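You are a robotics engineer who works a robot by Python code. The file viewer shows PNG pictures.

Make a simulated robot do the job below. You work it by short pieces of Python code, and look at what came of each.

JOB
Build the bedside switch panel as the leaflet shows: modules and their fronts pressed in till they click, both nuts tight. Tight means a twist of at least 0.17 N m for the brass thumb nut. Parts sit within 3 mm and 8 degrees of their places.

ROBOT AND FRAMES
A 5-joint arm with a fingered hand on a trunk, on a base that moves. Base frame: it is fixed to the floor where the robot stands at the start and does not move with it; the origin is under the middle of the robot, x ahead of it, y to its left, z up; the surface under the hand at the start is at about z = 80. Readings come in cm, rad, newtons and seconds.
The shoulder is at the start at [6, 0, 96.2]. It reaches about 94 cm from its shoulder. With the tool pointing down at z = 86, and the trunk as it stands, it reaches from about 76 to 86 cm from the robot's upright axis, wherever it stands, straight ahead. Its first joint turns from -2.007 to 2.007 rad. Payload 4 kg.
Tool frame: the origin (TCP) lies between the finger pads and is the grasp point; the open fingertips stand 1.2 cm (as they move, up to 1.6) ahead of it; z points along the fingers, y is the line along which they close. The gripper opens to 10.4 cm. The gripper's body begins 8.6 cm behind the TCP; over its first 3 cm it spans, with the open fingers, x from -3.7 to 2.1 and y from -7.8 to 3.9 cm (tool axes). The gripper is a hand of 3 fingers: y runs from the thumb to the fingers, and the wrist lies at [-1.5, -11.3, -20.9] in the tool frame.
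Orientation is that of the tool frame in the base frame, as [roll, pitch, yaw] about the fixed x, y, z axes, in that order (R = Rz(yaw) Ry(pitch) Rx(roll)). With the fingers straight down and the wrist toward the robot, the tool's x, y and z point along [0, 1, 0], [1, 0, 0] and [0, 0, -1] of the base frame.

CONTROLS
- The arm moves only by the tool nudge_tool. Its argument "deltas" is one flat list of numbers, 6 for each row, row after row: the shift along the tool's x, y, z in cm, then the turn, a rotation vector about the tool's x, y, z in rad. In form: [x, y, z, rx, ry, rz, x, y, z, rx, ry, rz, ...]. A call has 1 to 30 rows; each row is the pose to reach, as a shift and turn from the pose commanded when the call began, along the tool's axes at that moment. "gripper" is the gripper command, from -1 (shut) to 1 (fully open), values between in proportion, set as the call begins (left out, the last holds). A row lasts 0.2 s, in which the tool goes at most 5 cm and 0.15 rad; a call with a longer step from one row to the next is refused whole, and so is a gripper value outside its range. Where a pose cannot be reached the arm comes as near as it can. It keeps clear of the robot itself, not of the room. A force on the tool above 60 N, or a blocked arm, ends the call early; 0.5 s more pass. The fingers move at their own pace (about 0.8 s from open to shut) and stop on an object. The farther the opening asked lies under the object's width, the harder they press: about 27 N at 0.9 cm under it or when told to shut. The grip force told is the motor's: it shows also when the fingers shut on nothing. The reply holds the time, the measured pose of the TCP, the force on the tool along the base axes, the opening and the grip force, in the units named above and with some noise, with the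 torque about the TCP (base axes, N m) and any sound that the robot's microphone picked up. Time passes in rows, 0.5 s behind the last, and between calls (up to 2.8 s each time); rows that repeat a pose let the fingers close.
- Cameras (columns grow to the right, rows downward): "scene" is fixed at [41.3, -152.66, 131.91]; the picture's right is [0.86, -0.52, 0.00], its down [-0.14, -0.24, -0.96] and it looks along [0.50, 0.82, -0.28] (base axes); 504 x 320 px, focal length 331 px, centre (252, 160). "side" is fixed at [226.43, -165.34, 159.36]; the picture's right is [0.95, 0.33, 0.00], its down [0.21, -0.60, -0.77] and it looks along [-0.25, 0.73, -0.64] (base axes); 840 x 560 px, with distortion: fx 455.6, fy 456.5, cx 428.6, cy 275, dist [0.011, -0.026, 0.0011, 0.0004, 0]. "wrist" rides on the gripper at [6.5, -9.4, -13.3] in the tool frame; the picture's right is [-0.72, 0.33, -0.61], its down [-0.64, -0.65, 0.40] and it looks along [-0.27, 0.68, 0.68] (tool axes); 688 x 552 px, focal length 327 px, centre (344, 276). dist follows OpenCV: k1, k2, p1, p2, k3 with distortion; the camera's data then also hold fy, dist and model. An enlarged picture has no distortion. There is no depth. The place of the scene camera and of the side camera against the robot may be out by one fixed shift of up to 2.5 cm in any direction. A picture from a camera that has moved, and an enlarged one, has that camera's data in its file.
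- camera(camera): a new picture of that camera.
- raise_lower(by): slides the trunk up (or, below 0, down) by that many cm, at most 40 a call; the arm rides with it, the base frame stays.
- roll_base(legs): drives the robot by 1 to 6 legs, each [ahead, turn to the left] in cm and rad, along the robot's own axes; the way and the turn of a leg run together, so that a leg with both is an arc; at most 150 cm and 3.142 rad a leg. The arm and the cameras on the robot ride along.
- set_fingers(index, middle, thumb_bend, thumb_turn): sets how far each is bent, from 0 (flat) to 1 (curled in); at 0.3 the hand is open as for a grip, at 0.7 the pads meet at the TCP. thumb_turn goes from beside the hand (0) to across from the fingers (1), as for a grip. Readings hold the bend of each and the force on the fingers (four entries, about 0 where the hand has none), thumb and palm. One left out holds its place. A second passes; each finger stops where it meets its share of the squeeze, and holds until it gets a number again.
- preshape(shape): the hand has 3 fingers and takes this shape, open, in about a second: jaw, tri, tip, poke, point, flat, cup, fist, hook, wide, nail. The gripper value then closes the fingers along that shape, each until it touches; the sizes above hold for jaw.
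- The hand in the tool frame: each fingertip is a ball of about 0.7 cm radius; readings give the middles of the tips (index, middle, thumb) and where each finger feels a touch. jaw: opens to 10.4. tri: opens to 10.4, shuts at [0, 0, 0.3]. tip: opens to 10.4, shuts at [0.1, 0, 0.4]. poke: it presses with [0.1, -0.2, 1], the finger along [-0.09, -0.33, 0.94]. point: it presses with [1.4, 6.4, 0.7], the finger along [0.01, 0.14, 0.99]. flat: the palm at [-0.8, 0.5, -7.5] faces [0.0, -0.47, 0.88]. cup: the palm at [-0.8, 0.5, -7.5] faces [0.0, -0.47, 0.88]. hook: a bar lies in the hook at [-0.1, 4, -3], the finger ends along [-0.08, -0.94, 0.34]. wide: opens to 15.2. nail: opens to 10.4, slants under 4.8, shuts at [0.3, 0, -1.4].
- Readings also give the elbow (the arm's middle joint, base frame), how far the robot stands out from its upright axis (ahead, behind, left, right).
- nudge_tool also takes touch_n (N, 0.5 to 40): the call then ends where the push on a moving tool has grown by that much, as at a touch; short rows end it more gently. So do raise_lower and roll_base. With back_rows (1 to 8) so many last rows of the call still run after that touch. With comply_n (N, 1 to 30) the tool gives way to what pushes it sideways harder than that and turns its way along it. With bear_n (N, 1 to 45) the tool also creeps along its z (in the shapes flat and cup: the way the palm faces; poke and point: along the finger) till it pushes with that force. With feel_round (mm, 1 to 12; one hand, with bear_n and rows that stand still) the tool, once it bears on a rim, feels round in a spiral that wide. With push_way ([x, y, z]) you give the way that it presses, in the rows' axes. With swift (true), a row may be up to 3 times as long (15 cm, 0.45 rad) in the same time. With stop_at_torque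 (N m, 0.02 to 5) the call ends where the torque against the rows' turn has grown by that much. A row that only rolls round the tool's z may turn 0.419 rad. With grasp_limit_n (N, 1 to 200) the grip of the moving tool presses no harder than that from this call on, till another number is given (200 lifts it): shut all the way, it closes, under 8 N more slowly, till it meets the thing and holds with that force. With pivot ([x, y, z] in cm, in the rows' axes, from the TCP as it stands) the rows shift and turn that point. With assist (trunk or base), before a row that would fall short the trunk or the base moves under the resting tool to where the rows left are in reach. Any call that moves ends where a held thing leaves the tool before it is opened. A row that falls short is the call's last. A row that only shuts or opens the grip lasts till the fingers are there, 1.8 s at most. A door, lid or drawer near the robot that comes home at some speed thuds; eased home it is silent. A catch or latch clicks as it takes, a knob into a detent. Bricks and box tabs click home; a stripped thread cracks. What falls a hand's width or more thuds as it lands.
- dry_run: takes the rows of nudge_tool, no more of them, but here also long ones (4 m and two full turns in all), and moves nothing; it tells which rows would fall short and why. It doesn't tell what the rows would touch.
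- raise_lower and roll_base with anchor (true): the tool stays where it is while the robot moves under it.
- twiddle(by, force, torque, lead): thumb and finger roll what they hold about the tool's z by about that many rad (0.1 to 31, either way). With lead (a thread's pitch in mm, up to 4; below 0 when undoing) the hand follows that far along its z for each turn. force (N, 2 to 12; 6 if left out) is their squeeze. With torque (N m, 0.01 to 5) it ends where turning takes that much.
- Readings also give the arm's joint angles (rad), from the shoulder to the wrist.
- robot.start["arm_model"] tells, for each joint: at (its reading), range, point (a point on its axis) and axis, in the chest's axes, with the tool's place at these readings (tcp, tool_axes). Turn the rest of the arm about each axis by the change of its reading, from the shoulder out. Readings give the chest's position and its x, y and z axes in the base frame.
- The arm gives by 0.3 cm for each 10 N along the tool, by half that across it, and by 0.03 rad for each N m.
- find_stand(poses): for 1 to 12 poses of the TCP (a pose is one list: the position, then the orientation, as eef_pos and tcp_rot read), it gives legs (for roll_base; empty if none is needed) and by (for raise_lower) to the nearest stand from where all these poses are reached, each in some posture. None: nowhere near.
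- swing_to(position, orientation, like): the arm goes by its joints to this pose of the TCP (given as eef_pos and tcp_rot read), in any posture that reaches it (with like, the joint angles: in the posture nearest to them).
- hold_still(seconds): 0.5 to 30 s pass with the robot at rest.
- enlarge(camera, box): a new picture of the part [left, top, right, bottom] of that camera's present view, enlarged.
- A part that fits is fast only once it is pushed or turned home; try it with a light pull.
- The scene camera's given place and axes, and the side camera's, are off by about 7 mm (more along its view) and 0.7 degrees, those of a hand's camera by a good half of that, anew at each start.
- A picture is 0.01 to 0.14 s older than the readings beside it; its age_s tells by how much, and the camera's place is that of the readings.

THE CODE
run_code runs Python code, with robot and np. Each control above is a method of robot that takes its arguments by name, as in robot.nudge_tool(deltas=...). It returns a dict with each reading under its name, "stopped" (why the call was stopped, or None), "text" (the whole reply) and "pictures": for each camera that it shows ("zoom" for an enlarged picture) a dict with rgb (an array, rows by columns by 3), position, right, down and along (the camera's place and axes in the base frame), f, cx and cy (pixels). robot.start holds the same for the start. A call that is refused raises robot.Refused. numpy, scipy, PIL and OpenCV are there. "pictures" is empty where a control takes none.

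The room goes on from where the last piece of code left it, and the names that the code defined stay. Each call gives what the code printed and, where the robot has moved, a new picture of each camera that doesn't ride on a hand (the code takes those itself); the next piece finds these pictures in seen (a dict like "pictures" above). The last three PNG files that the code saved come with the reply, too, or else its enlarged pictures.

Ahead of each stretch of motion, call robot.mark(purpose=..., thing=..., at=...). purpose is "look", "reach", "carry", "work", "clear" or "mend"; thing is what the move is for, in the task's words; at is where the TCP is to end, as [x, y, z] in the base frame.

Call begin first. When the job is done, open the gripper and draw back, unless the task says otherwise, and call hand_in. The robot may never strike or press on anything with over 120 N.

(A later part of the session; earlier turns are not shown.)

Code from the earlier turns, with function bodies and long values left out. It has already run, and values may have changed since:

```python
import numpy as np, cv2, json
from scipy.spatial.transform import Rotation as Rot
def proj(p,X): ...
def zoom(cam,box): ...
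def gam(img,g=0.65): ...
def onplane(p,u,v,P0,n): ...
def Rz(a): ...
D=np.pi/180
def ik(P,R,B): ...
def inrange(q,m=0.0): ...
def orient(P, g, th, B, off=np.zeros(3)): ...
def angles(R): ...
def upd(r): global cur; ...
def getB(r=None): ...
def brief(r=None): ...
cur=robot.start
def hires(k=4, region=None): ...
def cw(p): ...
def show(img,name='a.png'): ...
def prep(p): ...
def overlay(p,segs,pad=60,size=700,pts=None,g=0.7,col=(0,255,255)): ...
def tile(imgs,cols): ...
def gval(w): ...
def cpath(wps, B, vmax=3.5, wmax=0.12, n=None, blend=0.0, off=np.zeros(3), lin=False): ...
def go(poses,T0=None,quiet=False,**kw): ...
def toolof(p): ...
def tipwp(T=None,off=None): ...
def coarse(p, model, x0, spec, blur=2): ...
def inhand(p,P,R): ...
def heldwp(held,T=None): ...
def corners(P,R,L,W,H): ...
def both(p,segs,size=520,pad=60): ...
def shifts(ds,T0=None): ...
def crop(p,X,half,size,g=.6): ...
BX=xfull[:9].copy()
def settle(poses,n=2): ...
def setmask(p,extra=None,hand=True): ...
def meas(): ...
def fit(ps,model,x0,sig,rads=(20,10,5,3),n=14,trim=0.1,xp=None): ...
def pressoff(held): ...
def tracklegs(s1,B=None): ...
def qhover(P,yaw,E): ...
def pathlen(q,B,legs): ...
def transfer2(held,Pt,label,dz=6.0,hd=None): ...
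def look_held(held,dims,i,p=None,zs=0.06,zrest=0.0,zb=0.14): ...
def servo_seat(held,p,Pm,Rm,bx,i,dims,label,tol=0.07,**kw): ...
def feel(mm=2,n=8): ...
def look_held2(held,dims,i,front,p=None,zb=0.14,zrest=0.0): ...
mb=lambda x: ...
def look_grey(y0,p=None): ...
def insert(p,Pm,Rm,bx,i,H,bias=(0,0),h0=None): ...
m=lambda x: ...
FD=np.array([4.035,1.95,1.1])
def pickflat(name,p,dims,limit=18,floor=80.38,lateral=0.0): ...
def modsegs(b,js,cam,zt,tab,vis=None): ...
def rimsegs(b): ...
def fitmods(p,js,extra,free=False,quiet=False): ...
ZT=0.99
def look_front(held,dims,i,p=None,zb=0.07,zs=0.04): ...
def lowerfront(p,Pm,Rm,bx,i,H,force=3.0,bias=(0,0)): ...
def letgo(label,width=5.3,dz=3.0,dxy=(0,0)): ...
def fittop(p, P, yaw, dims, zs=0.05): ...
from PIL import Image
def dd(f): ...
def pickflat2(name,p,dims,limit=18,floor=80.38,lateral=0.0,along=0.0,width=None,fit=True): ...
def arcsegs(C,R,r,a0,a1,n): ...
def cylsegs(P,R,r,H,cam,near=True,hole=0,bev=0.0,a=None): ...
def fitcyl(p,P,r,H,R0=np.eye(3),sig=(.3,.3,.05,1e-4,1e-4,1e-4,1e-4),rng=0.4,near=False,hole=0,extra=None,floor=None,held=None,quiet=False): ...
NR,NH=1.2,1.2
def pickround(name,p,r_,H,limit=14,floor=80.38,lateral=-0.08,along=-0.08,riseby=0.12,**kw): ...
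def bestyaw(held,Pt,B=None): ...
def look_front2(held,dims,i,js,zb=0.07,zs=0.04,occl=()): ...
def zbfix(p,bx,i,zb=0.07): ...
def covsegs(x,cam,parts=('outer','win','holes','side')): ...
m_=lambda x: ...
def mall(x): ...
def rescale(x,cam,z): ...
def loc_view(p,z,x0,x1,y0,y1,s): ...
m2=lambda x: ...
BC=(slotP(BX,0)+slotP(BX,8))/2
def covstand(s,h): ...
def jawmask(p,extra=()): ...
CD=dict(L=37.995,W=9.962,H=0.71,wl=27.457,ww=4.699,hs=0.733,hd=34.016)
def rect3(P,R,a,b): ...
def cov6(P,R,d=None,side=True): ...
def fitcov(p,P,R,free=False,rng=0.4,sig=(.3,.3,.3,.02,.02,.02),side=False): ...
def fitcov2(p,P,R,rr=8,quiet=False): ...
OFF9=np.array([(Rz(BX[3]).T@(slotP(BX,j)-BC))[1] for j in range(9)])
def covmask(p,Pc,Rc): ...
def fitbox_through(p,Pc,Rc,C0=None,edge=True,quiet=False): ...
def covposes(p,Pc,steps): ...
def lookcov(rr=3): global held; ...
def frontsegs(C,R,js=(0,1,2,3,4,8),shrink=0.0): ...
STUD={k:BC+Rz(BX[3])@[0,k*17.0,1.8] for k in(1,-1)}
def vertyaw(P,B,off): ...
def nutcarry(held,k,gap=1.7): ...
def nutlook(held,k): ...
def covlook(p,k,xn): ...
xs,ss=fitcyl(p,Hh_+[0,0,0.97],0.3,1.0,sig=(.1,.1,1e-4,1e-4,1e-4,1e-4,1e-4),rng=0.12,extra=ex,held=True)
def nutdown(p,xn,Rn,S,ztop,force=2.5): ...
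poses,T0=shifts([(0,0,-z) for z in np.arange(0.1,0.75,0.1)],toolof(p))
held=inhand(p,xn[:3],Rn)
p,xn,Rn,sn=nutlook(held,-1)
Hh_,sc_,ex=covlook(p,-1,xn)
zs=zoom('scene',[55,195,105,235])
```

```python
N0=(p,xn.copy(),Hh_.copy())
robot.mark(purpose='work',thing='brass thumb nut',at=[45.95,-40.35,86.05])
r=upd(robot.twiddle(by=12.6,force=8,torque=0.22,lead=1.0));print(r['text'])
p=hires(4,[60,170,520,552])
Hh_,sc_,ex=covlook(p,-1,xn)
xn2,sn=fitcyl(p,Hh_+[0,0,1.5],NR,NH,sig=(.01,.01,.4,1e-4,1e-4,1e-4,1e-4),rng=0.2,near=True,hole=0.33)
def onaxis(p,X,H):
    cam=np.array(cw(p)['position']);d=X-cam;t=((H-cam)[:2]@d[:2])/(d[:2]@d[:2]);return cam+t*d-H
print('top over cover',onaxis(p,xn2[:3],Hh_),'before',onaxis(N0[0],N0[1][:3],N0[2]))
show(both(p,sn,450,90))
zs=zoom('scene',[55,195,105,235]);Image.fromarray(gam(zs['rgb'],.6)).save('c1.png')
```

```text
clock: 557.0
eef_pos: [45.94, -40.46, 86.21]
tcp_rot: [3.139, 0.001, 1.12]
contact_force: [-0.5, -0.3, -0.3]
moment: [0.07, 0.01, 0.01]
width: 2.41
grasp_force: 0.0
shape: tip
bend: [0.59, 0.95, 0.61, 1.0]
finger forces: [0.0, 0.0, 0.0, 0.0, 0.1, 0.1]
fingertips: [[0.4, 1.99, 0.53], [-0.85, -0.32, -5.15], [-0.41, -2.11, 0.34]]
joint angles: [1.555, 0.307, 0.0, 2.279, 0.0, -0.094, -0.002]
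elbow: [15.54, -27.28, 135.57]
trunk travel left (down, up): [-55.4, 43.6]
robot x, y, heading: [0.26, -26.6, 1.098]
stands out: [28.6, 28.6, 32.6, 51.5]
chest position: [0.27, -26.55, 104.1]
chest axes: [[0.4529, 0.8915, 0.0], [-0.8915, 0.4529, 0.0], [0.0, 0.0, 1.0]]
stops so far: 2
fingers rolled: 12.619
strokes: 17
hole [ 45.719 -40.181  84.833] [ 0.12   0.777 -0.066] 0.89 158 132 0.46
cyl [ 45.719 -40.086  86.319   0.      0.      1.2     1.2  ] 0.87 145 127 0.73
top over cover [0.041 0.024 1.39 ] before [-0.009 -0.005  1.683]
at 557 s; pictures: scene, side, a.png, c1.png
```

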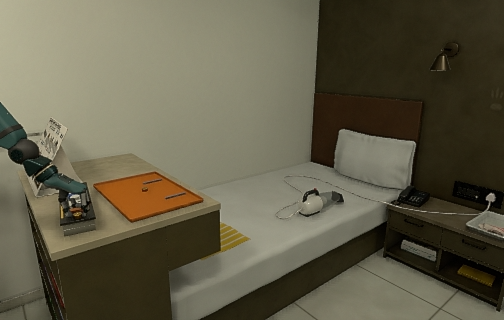

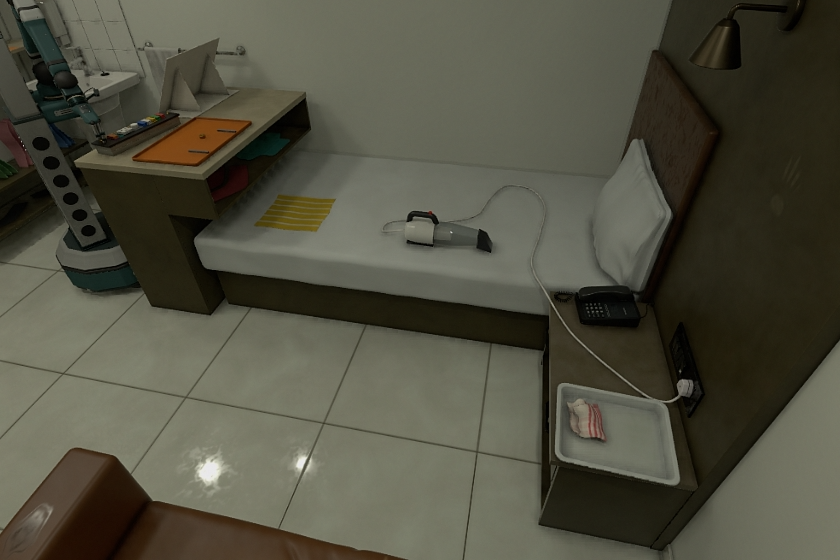

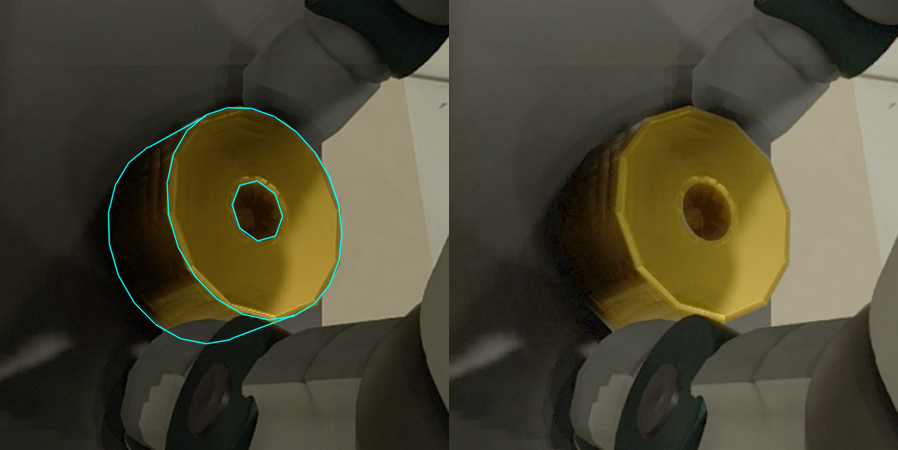

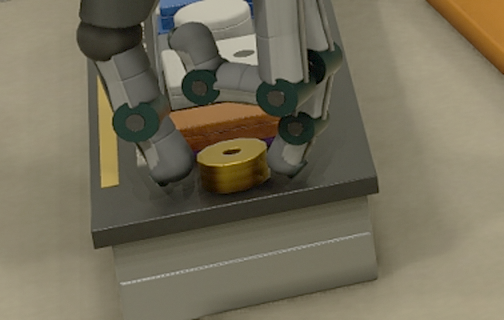

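```python
r=upd(robot.twiddle(by=22,force=8,torque=0.22,lead=0.7));print(r['text'])
p=hires(4,[60,170,520,552])
Hh_,sc_,ex=covlook(p,-1,xn2)
xn2,sn=fitcyl(p,Hh_+[0,0,1.25],NR,NH,sig=(.01,.01,.4,1e-4,1e-4,1e-4,1e-4),rng=0.2,near=True,hole=0.33)
print('top over cover',onaxis(p,xn2[:3],Hh_))
show(both(p,sn,450,90))
zs=zoom('scene',[55,195,105,235]);Image.fromarray(gam(zs['rgb'],.6)).save('c1.png')
```

```text
clock: 618.2
eef_pos: [46.04, -40.43, 86.08]
tcp_rot: [3.139, 0.001, 1.12]
contact_force: [1.5, -2.5, 2.0]
mean force: [-0.05, -0.04, 0.11]
moment: [-0.01, 0.0, 0.01]
width: 2.58
grasp_force: 0.1
shape: tip
bend: [0.59, 0.95, 0.61, 1.0]
finger forces: [0.1, 0.0, 0.0, 0.0, 3.1, 0.0]
fingertips: [[0.02, 2.09, 0.32], [-0.9, -0.37, -4.95], [0.14, -1.59, 0.22]]
touch: [-, -, [0.48, -2.28, 0.08]]
joint angles: [1.555, 0.312, 0.0, 2.278, 0.0, -0.098, -0.003]
elbow: [15.83, -27.82, 135.33]
trunk travel left (down, up): [-55.4, 43.6]
robot x, y, heading: [0.26, -26.6, 1.098]
stands out: [28.6, 28.6, 32.6, 51.8]
chest position: [0.27, -26.57, 104.1]
chest axes: [[0.4531, 0.8915, 0.0002], [-0.8915, 0.4531, 0.0001], [0.0, -0.0002, 1.0]]
stops so far: 2
fingers rolled: 20.804
strokes: 30
hole [ 46.159 -39.913  84.559] [ 0.281  0.157 -0.641] 0.2 49 26 1.24
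cyl [ 46.318 -40.032  85.847  -0.     -0.      1.2     1.2  ] 0.22 17 7 1.73
top over cover [0.06  0.038 1.509]
at 618 s; pictures: scene, side, a.png, c1.png
```

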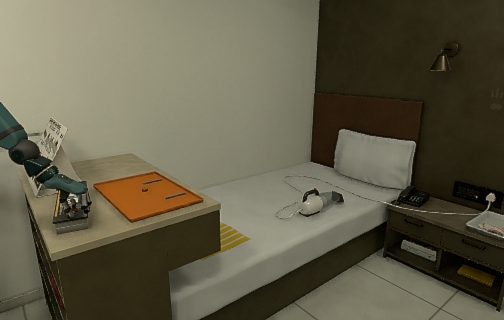

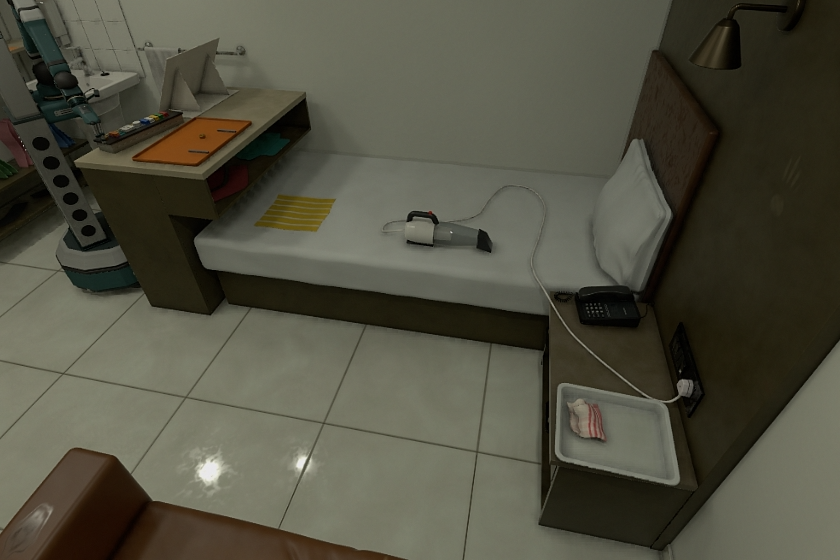

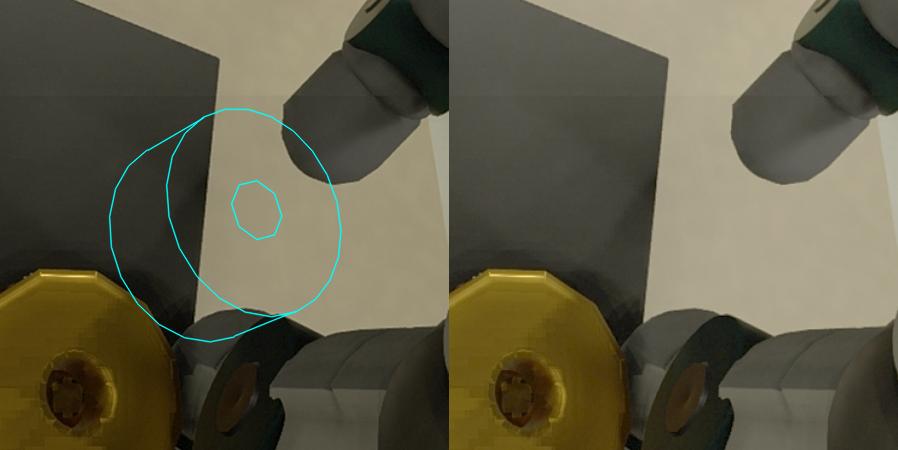

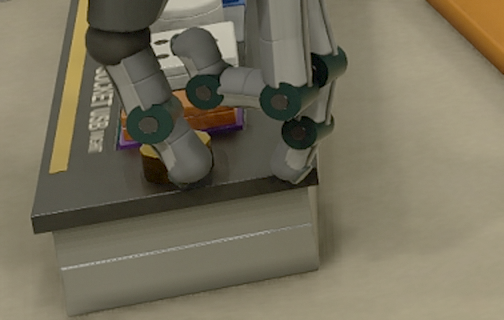

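```python
PM=hires(4)
Image.fromarray(cv2.resize(gam(PM['rgb'],.6),None,fx=.4,fy=.4,interpolation=cv2.INTER_AREA)).save('c0.png')
zs=zoom('side',[75,85,215,180]);Image.fromarray(gam(zs['rgb'],.6)).save('c1.png')
zs=zoom('scene',[20,160,140,245]);Image.fromarray(gam(zs['rgb'],.6)).save('c2.png')
```

```text
at 618 s; pictures: c0.png, c1.png, c2.png
```

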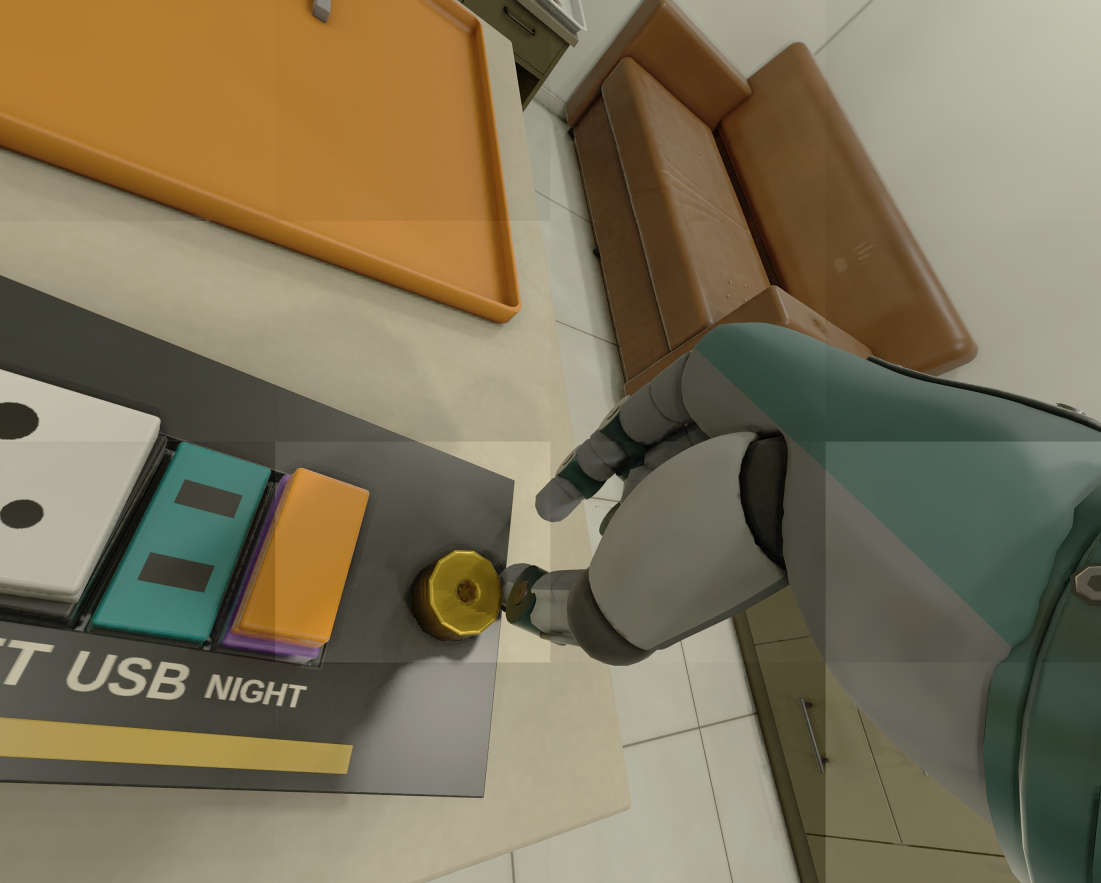

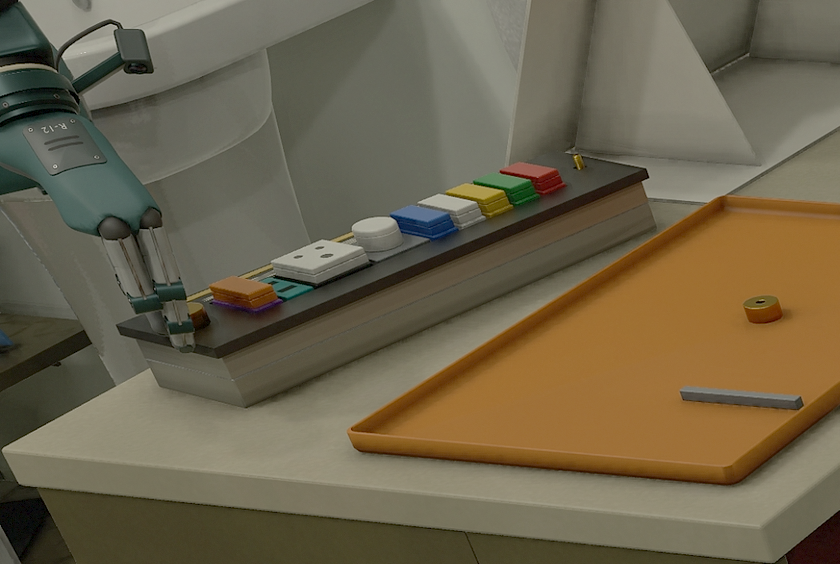

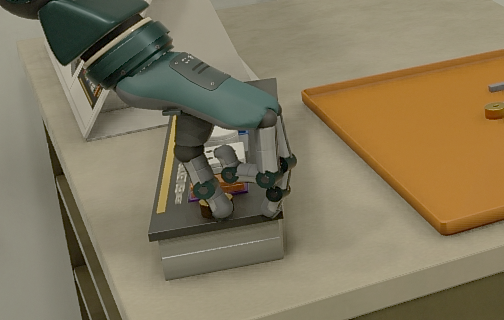

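```python
q=cw(PM);k_=2.5
cs=[onplane(q,u_*k_,v_*k_,[0,0,84.72],[0,0,1]) for u_,v_ in((514,480),(483,797),(0,276),(0,781))]
print(cs)
d1=cs[2]-cs[0];d2=cs[3]-cs[1];yaw=np.arctan2((d1+d2)[1],(d1+d2)[0])-np.pi/2;print(yaw/D,np.linalg.norm(cs[0]-cs[1]))
Hn=(cs[0]+cs[1])/2+Rz(yaw)@[0,1.985,0];print(Hn)
def covlook2(p,k,H0,yaw,ex=None,rng=0.4):
    q=cw(p);prep(p);p['held']=False;setmask(p,ex)
    R0=Rz(yaw);j=8 if k<0 else 0
    def m(x):
        R=Rot.from_rotvec(x[3:6]).as_matrix()@R0;H=np.array(x[:3]);L=CD['L']/2-17.0;W=CD['W']/2
        s=[(H+R@[W,k*L,0],H+R@[-W,k*L,0]),(H+R@[W,k*L,0],H+R@[W,-k*9,0]),(H+R@[-W,k*L,0],H+R@[-W,-k*9,0])]
        return s+rect3(H+R@[0,-k*17+OFF9[j],ZT+FD[2]-CD['H']],R,FD[0],FD[1])
    x,sc=coarse(q,m,np.r_[H0,0,0,0],{0:(rng,0.04),1:(rng,0.04),2:(0.3,0.1)})
    x,inf=fit(q,m,x,np.array([.3,.3,.3,.004,.004,.02]),rads=(8,5,3),n=24,trim=0.06)
    print('hole',x[:3],'yaw',(yaw+x[5])/D,x[3:5]/D,round(sc,2),inf['n'],inf['inl'],inf['med'])
    return x[:3],yaw+x[5],m(x)
Hn,yawn,sc_=covlook2(PM,-1,Hn,yaw)
xn2,sn=fitcyl(PM,Hn+[0,0,1.2],NR,NH,sig=(.01,.01,.4,1e-4,1e-4,1e-4,1e-4),rng=0.2,near=True,hole=0.33)
print('top over cover',onaxis(PM,xn2[:3],Hn),xn2[:3]-Hn)
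Cn=Hn+Rz(yawn)@[0,17,0];print('centre',Cn,'moved',Cn-BC,'+y stud',Hn+Rz(yawn)@[0,34,0])
Image.fromarray(overlay(q,sn+sc_,10,900)).save('c0.png');show(both(PM,sn,450,60))
```

```text
[array([ 48.723, -40.227,  84.72 ]), array([ 38.748, -39.347,  84.72 ]), array([ 50.025, -25.324,  84.72 ]), array([ 39.65 , -29.136,  84.72 ])]
-5.015553509500577 10.01293861887737
[ 43.909 -37.809  84.72 ]
hole [ 43.883 -37.766  84.828] yaw -5.077090829543052 [-0.356  0.08 ] 1.0 166 123 0.76
cyl [ 43.901 -37.696  86.139  -0.     -0.      1.2     1.2  ] 0.98 153 112 0.81
top over cover [0.042 0.021 1.224] [0.018 0.07  1.311]
centre [ 45.388 -20.833  84.828] moved [-1.152  2.455  0.957] +y stud [46.892 -3.899 84.828]
at 618 s; pictures: c0.png, a.png
```

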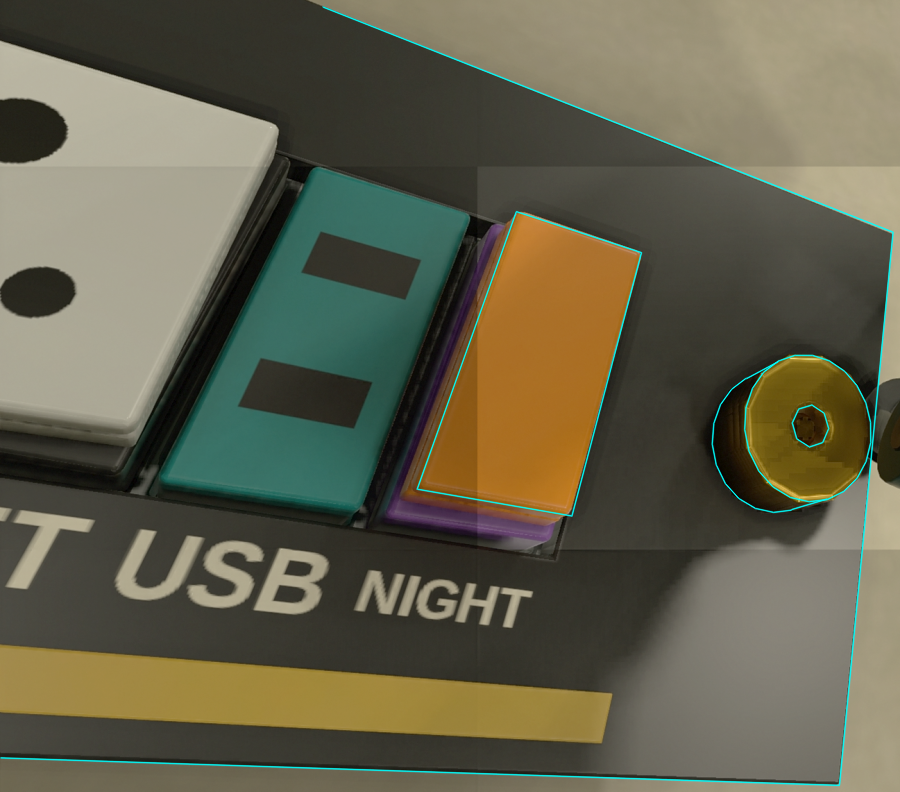

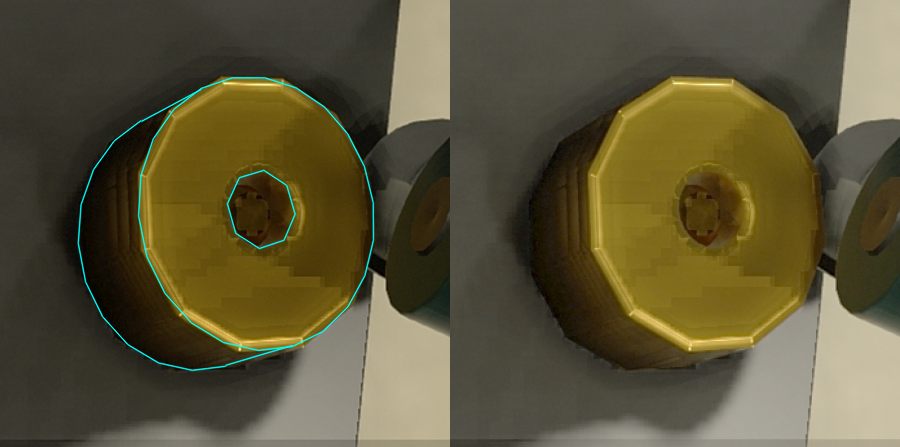

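```python
B=getB();NUTC=np.array([-0.08,-0.03,0.35])
Nn=np.array([Hn[0]+0.02,Hn[1]+0.02,85.82]);g=vertyaw(Nn,B,NUTC);TH=-1.5*D
T0=toolof(PM);w=tipwp(T0,NUTC);print(w,g/D)
away=np.array([0.15,-0.2,0])
wps=[w,(w[0]+away+[0,0,0.3],w[1],w[2]),(w[0]+away+[0,0,1.9],w[1],w[2]),(Nn+[0,0,1.75],g,TH)]
poses=settle(cpath(wps,B,vmax=1.6,blend=0.7,off=NUTC),1)
robot.mark(purpose='mend',thing='brass thumb nut',at=list(poses[-1][0]-[0,0,1.9]))
r=go(poses,T0,gripper=gval(3.0),grasp_limit_n=200)
p=hires(4,[60,170,520,552])
Hn,yawn,sc_=covlook2(p,-1,Hn,yawn)
xn2,sn=fitcyl(p,Hn+[0,0,1.2],NR,NH,sig=(.1,.1,.01,1e-4,1e-4,1e-4,1e-4),rng=0.2,near=True,hole=0.33)
P,R=toolof(p);print('nut top in tool',R.T@(xn2[:3]-P),xn2[:3]-Hn,cur['fingertips'])
Image.fromarray(overlay(cw(p),sn+sc_,10,800)).save('c0.png')
```

```text
(array([ 45.853, -40.507,  85.766]), np.float64(-0.45422006892737354), np.float64(-0.0026330926462583707)) -23.842788759049675
t 619.8 P [ 44.08 -37.72  87.76] ang [-23.532  -1.581  -0.172] F [0.5, -0.9, 0.2] M [0.02, 0.0, 0.02] w 2.95 gf 0.0 stop None {"joints allow a turn about the tool's z of": [0.0, 0.0], 'stops so far': 2}
hole [ 43.895 -37.778  84.802] yaw -5.275067822728581 [-0.205  0.375] 0.93 160 144 0.44
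cyl [ 43.939 -37.759  86.021  -0.     -0.      1.2     1.2  ] 0.81 136 110 0.71
nut top in tool [-0.071 -0.138  1.768] [0.044 0.02  1.218] [[-0.04, 2.22, 0.37], [-0.92, -0.42, -4.74], [-0.05, -2.37, 0.29]]
at 620 s; pictures: scene, side, c0.png
```

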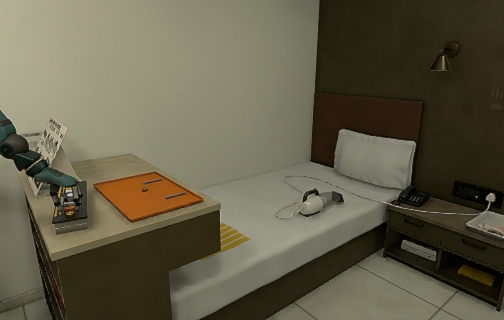

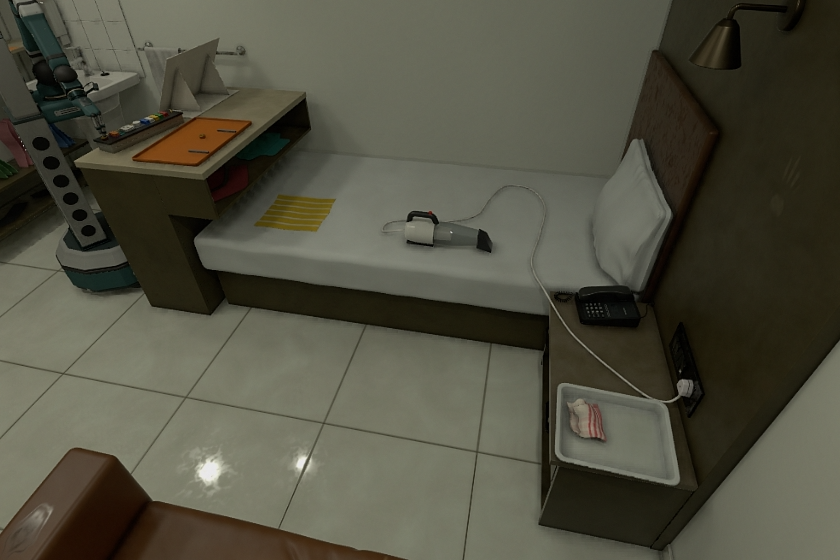

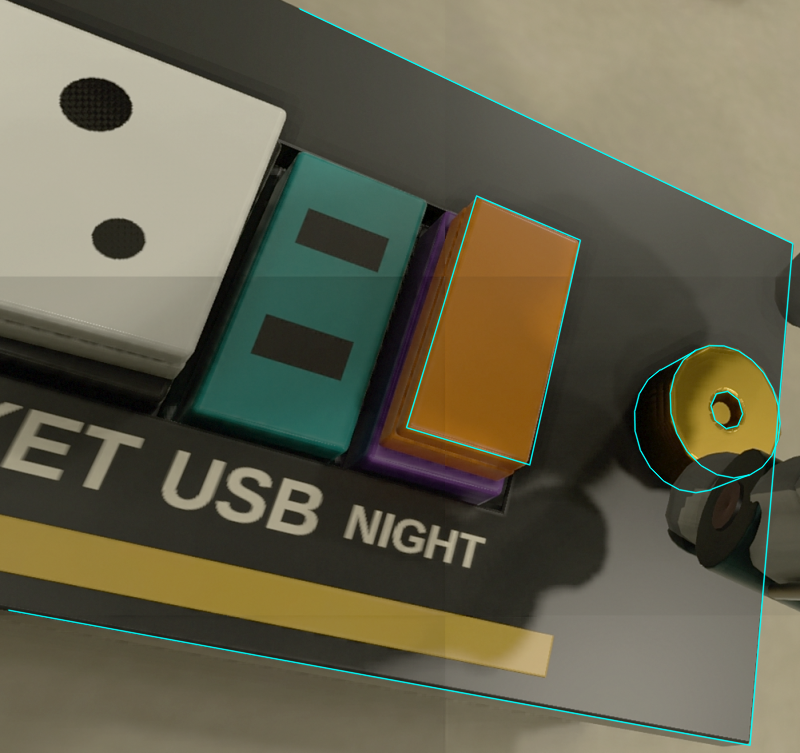

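```python
poses,T0=shifts([(-0.03,0.02,-z) for z in (0.4,0.9,1.25,1.45,1.6,1.75,1.9,2.05,2.2)],toolof(p))
r=go(poses,T0,touch_n=2.5);zt_=meas()[0][2];print('touch z',zt_)
assert r['stopped']
r=upd(robot.nudge_tool(deltas=[0,0,-0.1,0,0,0]*3,gripper=-1,grasp_limit_n=16));brief(r);print(r['fingertips'],r['finger forces'],meas()[0])
p=hires(4,[60,170,520,552])
Hn,yawn,sc_=covlook2(p,-1,Hn,yawn)
xn2,sn=fitcyl(p,Hn+[0,0,1.2],NR,NH,sig=(.1,.1,.01,1e-4,1e-4,1e-4,1e-4),rng=0.2,near=True,hole=0.33)
P,R=toolof(p);print('nut top in tool',R.T@(xn2[:3]-P),xn2[:3]-Hn)
zs=zoom('scene',[45,190,95,230]);Image.fromarray(gam(zs['rgb'],.6)).save('c1.png')
```

```text
t 621.9 P [ 43.97 -37.53  86.08] ang [-23.475  -1.638  -0.172] F [-0.8, 0.2, -0.1] M [0.03, 0.0, -0.03] w 2.95 gf 0.1 stop stopped in row 8: the force on the tool changed by as much as was asked; the commanded pose now lies on the row's line, as far along as the tool got {'touch': [None, None, [0.29, -2.63, 1.19]], "joints allow a turn about the tool's z of": [0.0, 0.0], 'stops so far': 2, 'stopped in row 8': "the force on the tool changed by as much as was asked; the commanded pose now lies on the row's line, as far along as the tool got"}
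touch z 86.09505554887488
t 623.0 P [ 43.98 -37.68  86.22] ang [-23.475  -1.638  -0.172] F [2.1, -1.4, -0.4] M [-0.01, -0.03, -0.07] w 2.06 gf 16.2 stop None {'mean force': [0.71, -0.44, -0.26], 'touch': [[0.14, 1.35, 0.34], None, [-0.06, -1.01, 0.26]], "joints allow a turn about the tool's z of": [0.0, 0.0], 'stops so far': 2}
[[0.15, 1.73, 0.4], [-0.9, -0.47, -4.99], [0.04, -1.66, 0.12]] [11.7, 0.0, 0.0, 0.1, 9.6, 0.0] [ 44.043 -37.671  86.229]
hole [ 43.958 -37.764  84.808] yaw -5.292987247592133 [-0.128  0.223] 0.9 160 141 0.42
cyl [ 44.006 -37.752  86.024  -0.     -0.      1.2     1.2  ] 0.66 118 96 0.66
nut top in tool [-0.186 -0.019  0.175] [0.048 0.012 1.216]
at 623 s; pictures: scene, side, c1.png
```

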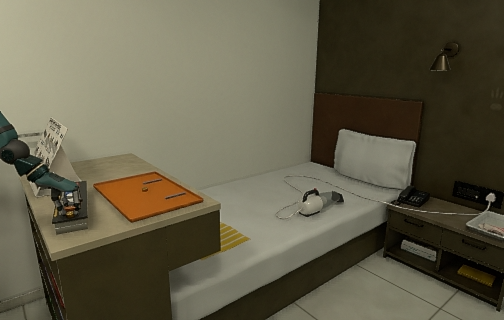

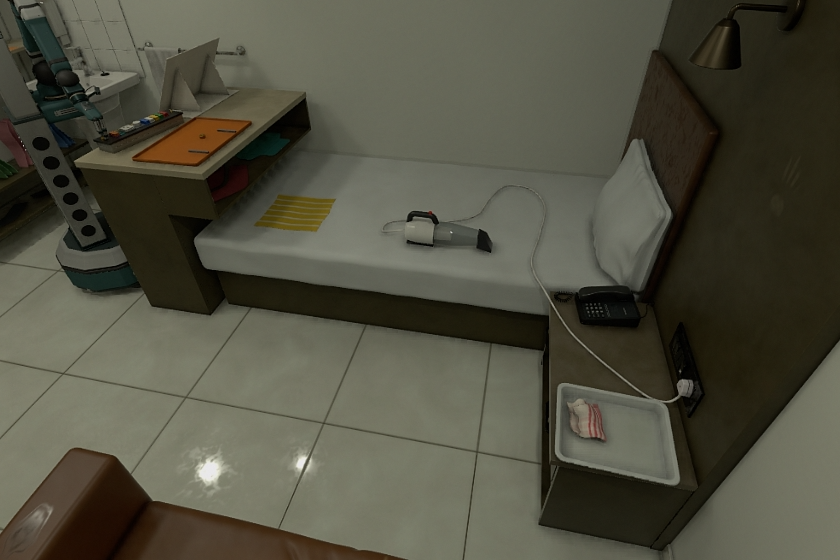

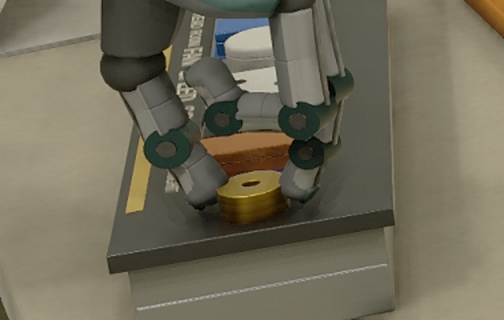

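```python
held=inhand(p,xn2[:3],np.eye(3))
T0=toolof(p);w=heldwp(held,T0);e_=np.array([46.0,-40.3,w[0][2]]);g=vertyaw(e_,B,held[0])
poses=settle(cpath([w,(e_,g,w[2])],B,n=7,off=held[0]),1)
robot.mark(purpose='mend',thing='box',at=list(poses[-1][0]))
r=go(poses,T0,touch_n=12);print(r['fingertips'],r['finger forces'])
p=hires(4,[60,170,520,552])
Hn,yawn,sc_=covlook2(p,-1,np.array([45.9,-40.2,84.8]),-2*D,rng=0.6)
xn2,sn=fitcyl(p,Hn+[0,0,1.2],NR,NH,sig=(.1,.1,.01,1e-4,1e-4,1e-4,1e-4),rng=0.2,near=True,hole=0.33)
P,R=toolof(p);print('nut top in tool',R.T@(xn2[:3]-P),xn2[:3]-Hn,'centre',Hn+Rz(yawn)@[0,17,0]-BC)
Image.fromarray(overlay(cw(p),sn+sc_,10,800)).save('c0.png')
```

```text
t 625.1 P [ 45.89 -40.03  86.24] ang [-25.363  -1.237  -0.344] F [-1.3, 4.5, 0.0] M [0.05, -0.02, 0.01] w 1.85 gf 16.1 stop None {'touch': [[0.14, 1.08, 0.38], None, [0.08, -1.18, 0.3]], "joints allow a turn about the tool's z of": [0.0, 0.0], 'stops so far': 2}
[[0.05, 1.53, 0.4], [-0.8, -0.23, -5.79], [0.22, -1.73, 0.33]] [13.1, 0.1, 0.1, 0.0, 16.2, 0.0]
hole [ 45.765 -40.037  84.666] yaw -2.1842927595743564 [-0.085  0.099] 0.9 158 143 0.35
cyl [ 45.801 -40.052  85.877  -0.      0.      1.2     1.2  ] 0.71 120 83 1.06
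nut top in tool [-0.066 -0.146  0.307] [ 0.036 -0.015  1.211] centre [-0.126  0.239  0.795]
at 625 s; pictures: scene, side, c0.png
```

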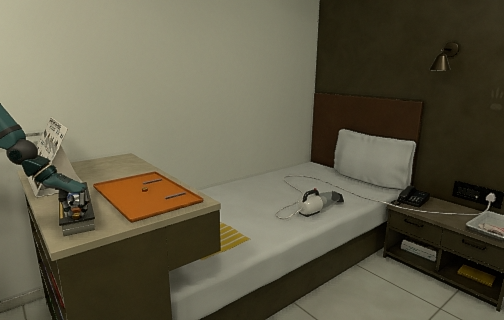

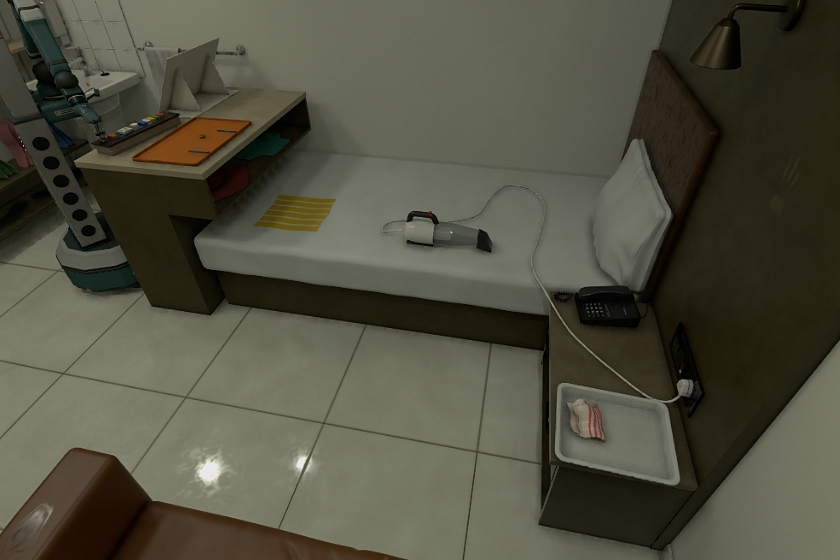

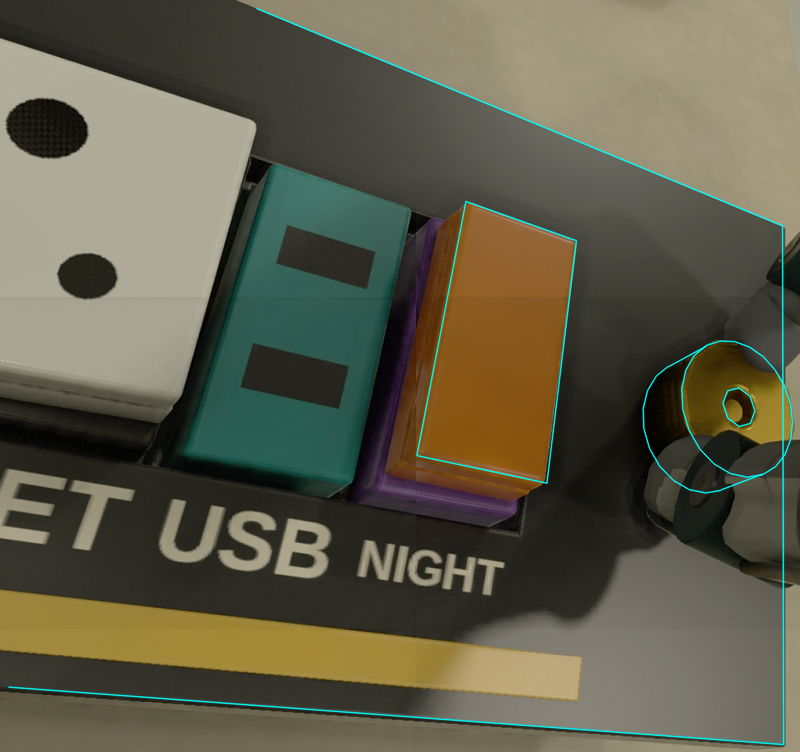

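```python
poses,T0=shifts([(-0.02,0.05,-0.06),(-0.04,0.1,-0.1)],toolof(p))
robot.mark(purpose='work',thing='brass thumb nut',at=list(poses[-1][0]))
r=go(poses,T0)
def nutstate(k,Hn,yawn,show_=True):
    p=hires(4,[60,170,520,552])
    Hn,yawn,sc_=covlook2(p,k,Hn,yawn,rng=0.6)
    xn2,sn=fitcyl(p,Hn+[0,0,1.2],NR,NH,sig=(.1,.1,.01,1e-4,1e-4,1e-4,1e-4),rng=0.3,near=True,hole=0.33)
    P,R=toolof(p);print('nut top in tool',R.T@(xn2[:3]-P),'on axis',onaxis(p,xn2[:3],Hn))
    return p,Hn,yawn,xn2,crop(p,xn2[:3],130,420,.5)
p,Hn,yawn,xn2,i0=nutstate(-1,Hn,yawn)
r=upd(robot.twiddle(by=1.5,force=12,torque=0.2));print(r['text'])
p,Hn,yawn,xn2,i1=nutstate(-1,Hn,yawn)
show(tile([i0,i1],2))
```

```text
t 625.8 P [ 45.9  -39.99  86.21] ang [-25.365  -1.237  -0.229] F [-1.0, 1.7, 0.3] M [0.01, -0.02, 0.03] w 1.85 gf 15.6 stop None {'touch': [[0.12, 1.16, 0.48], None, [0.09, -1.23, 0.29]], "joints allow a turn about the tool's z of": [0.0, 0.0], 'stops so far': 2}
hole [ 45.707 -39.971  84.764] yaw -2.192922745718433 [-0.005  0.405] 0.89 154 137 0.48
cyl [ 45.753 -39.967  85.972  -0.     -0.      1.2     1.2  ] 0.68 117 97 0.88
nut top in tool [-0.045 -0.219  0.188] on axis [0.037 0.021 1.232]
clock: 634.7
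eef_pos: [45.94, -40.02, 86.22]
tcp_rot: [3.118, 0.004, 1.128]
contact_force: [-0.5, 0.2, 0.4]
moment: [-0.01, 0.0, -0.02]
width: 2.68
grasp_force: 0.0
shape: tip
bend: [0.6, 0.95, 0.61, 1.0]
finger forces: [0.0, 0.0, 0.0, 0.0, 0.3, 0.0]
fingertips: [[0.55, 1.95, 0.35], [-0.83, -0.3, -5.16], [-0.38, -2.0, 0.3]]
touch: [-, -, [-0.31, -1.3, 0.33]]
joint angles: [1.548, 0.302, 0.0, 2.3, 0.0, -0.129, -0.007]
elbow: [15.52, -27.13, 135.53]
trunk travel left (down, up): [-55.4, 43.6]
robot x, y, heading: [0.26, -26.59, 1.098]
stands out: [28.6, 28.6, 32.6, 51.3]
chest position: [0.28, -26.54, 104.1]
chest axes: [[0.4529, 0.8915, 0.0], [-0.8915, 0.4529, 0.0], [0.0, 0.0, 1.0]]
stops so far: 2
fingers rolled: 1.501
strokes: 4
hole [ 45.708 -39.983  84.754] yaw -2.187806294506001 [0.076 0.497] 0.9 157 136 0.52
cyl [ 45.751 -39.973  85.973  -0.     -0.      1.2     1.2  ] 0.81 137 107 0.76
nut top in tool [-0.038 -0.264  0.189] on axis [0.036 0.021 1.234]
at 635 s; pictures: scene, side, a.png
```

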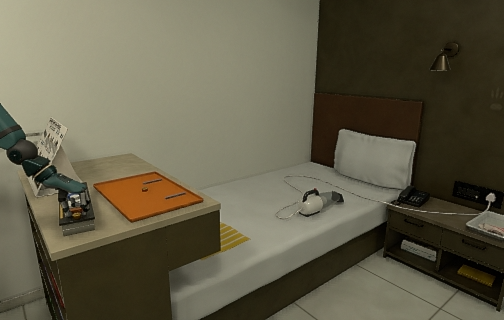

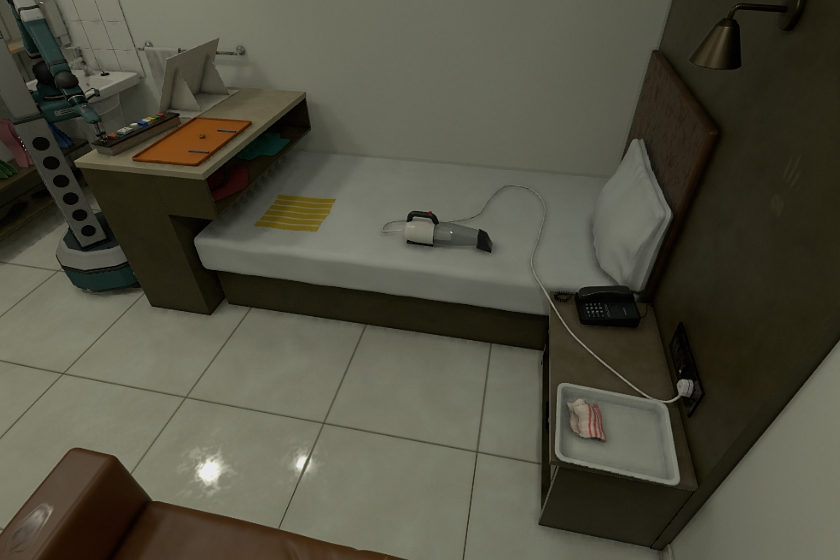

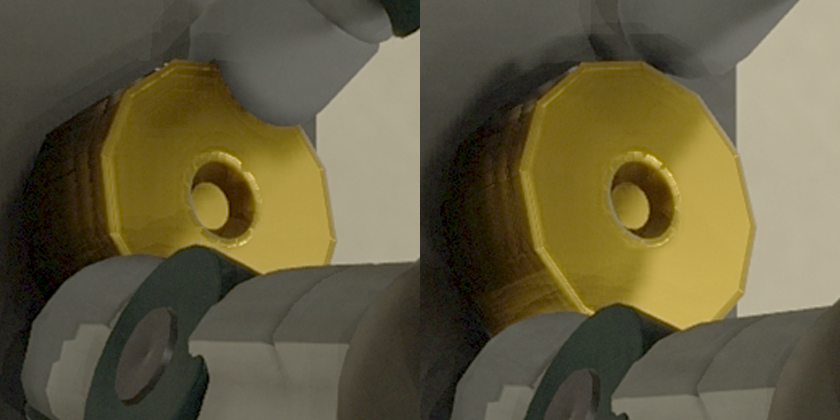

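```python
def nutangle(p,X,gam_=0.5):
    q=cw(p);al=np.arange(0,360,1.0)*D;rs=np.arange(0.9,1.45,0.005)
    W=X+np.stack([np.outer(np.cos(al),rs),np.outer(np.sin(al),rs),np.zeros((len(al),len(rs)))],-1)
    uv=proj(q,W.reshape(-1,3)).reshape(len(al),len(rs),2).astype(np.float32)
    return gam(cv2.remap(p['rgb'],uv[...,0],uv[...,1],cv2.INTER_CUBIC),gam_)
def nuttop(p,X,half=1.5,s=140):
    q=cw(p);a=np.linspace(half,-half,int(2*half*s));G=np.stack(np.meshgrid(a,a,indexing='ij'),-1).reshape(-1,2)
    uv=proj(q,X+np.c_[G,np.zeros(len(G))]).reshape(len(a),len(a),2).astype(np.float32)
    im=gam(cv2.remap(p['rgb'],uv[...,0],uv[...,1],cv2.INTER_CUBIC),.5).copy();c_=len(a)//2
    for t in range(0,360,30):
        d=np.array([-np.sin(t*D),-np.cos(t*D)]);cv2.line(im,tuple((c_+d*s*1.3).astype(int)),tuple((c_+d*s*1.45).astype(int)),(0,255,255),1)
    return im
# rebuild the earlier crop in the same picture frame
uv0=proj(cw(p),xn2[None,:3])[0];pb=dict(p);pb['rgb']=p['rgb'].copy()
l,t=int(uv0[0]-130),int(uv0[1]-130);pb['rgb'][t:t+260,l:l+260]=gam(cv2.resize(i0,(260,260),interpolation=cv2.INTER_AREA),2.0)
NT=[nuttop(pb,xn2[:3]),nuttop(p,xn2[:3])]
show(tile(NT,2))
```

```text
at 635 s; pictures: a.png
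```

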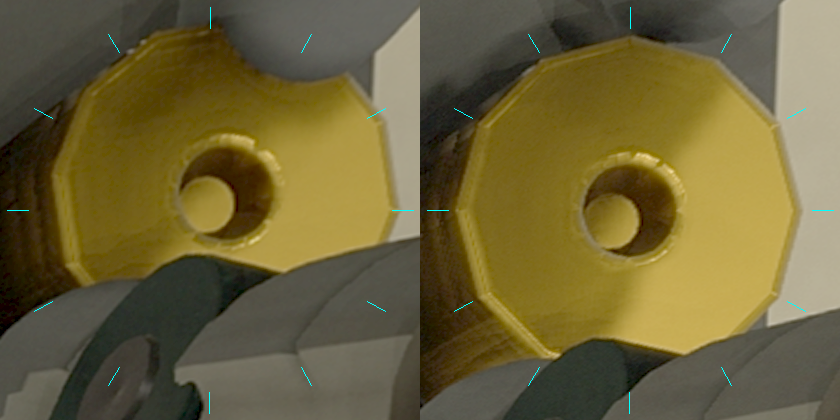

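```python
r=upd(robot.twiddle(by=2.9,force=12,torque=0.2));print({k:v for k,v in r.items() if k not in('text','pictures','chest axes','chest position','stands out','elbow')})
p,Hn,yawn,xn2,i1=nutstate(-1,Hn,yawn)
NT.append(nuttop(p,xn2[:3]));show(tile(NT[-2:],2))
```

```text
{'stopped': None, 'clock': 649.4, 'eef_pos': [45.94, -40.03, 86.22], 'tcp_rot': [3.118, 0.004, 1.128], 'contact_force': [-0.5, -0.3, -0.3], 'mean force': [-0.82, -0.04, 0.22], 'moment': [-0.04, 0.01, 0.0], 'width': 2.76, 'grasp_force': 0.0, 'shape': 'tip', 'bend': [0.59, 0.95, 0.6, 1.0], 'finger forces': [0.1, 0.0, 0.1, 0.0, 0.0, 0.0], 'fingertips': [[0.44, 2.06, 0.37], [-0.77, -0.33, -5.07], [-0.33, -2.26, 0.39]], 'joint angles': [1.548, 0.302, 0.0, 2.3, 0.0, -0.129, -0.007], 'trunk travel left (down, up)': [-55.4, 43.6], 'robot x, y, heading': [0.26, -26.6, 1.098], 'stops so far': 2, 'fingers rolled': 2.88, 'strokes': 6}
hole [ 45.721 -39.982  84.757] yaw -2.2108406681196238 [-0.025  0.405] 0.89 156 138 0.47
cyl [ 45.772 -39.973  85.977  -0.     -0.      1.2     1.2  ] 0.83 150 116 0.74
nut top in tool [-0.033 -0.254  0.186] on axis [0.042 0.024 1.241]
at 649 s; pictures: scene, side, a.png
```

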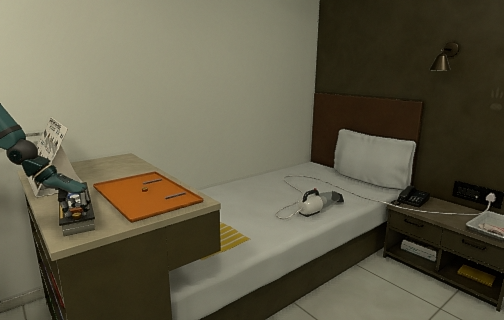

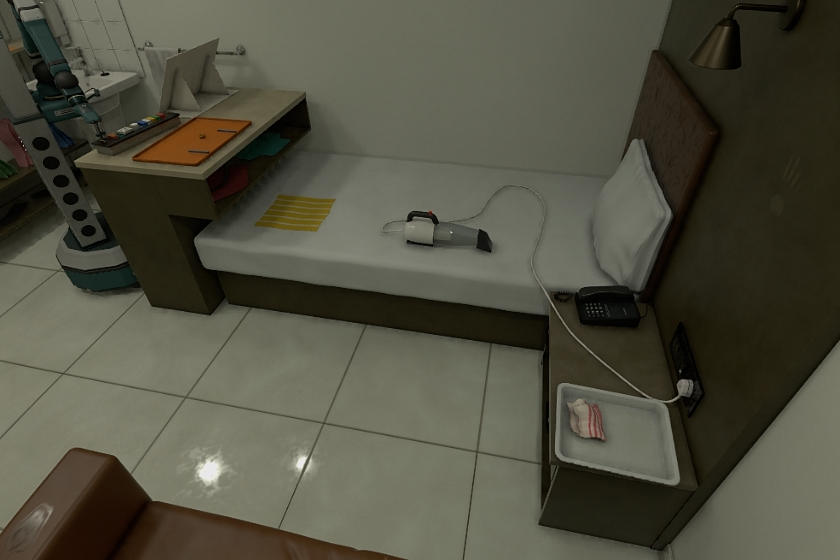

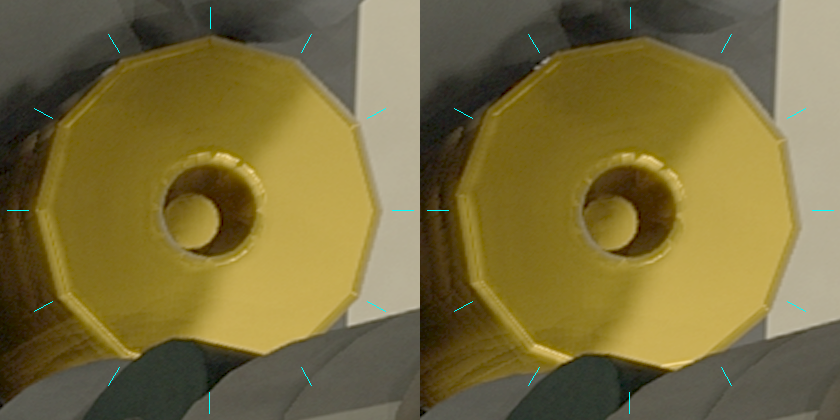

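```python
rc=robot.camera(camera='wrist');print(rc.keys())
B=getB();T0=toolof(p);off=T0[1].T@(xn2[:3]-[0,0,0.15]-T0[0]);print(off)
Nc=xn2[:3]-[0,0,0.15];g0=angles(T0[1])[0]
OFFN=np.array([0.0,-0.05,0.33])
for dg in (20,15,10,0,-10,-15,-20):
    R_,ph_=orient(Nc,g0+dg*D,-1.2*D,B,OFFN);X=Nc-R_@OFFN;qq=ik(X,R_,B)
    print(dg,round(ph_/D,1),qq,inrange(qq,.02),[round((X+R_@np.array(t))[2]-Hn[2],2) for t in ([0.3,1.75,1.28],[0.3,-1.9,1.17],[-0.3,1.75,1.2],[-.3,-1.9,1.12])])
```

```text
dict_keys(['stopped', 'text', 'taken', 'pictures'])
[-0.033 -0.257  0.336]
20 -14.8 [ 1.512  0.297  2.326 -0.19  -0.403] True [np.float64(0.11), np.float64(0.14), np.float64(0.34), np.float64(0.34)]
15 -10.9 [ 1.521  0.299  2.313 -0.16  -0.302] True [np.float64(0.12), np.float64(0.15), np.float64(0.31), np.float64(0.31)]
10 -7.2 [ 1.53   0.3    2.305 -0.14  -0.202] True [np.float64(0.13), np.float64(0.16), np.float64(0.28), np.float64(0.29)]
0 -0.1 [ 1.546  0.301  2.304 -0.13  -0.004] True [np.float64(0.16), np.float64(0.19), np.float64(0.24), np.float64(0.24)]
-10 7.0 [ 1.562  0.3    2.322 -0.157  0.196] True [np.float64(0.2), np.float64(0.23), np.float64(0.21), np.float64(0.21)]
-15 10.7 [ 1.569  0.299  2.338 -0.185  0.297] True [np.float64(0.23), np.float64(0.26), np.float64(0.2), np.float64(0.2)]
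-20 14.7 [ 1.575  0.3    2.359 -0.225  0.401] True [np.float64(0.26), np.float64(0.29), np.float64(0.19), np.float64(0.19)]
at 649 s; pictures: none, as the robot has not moved
```

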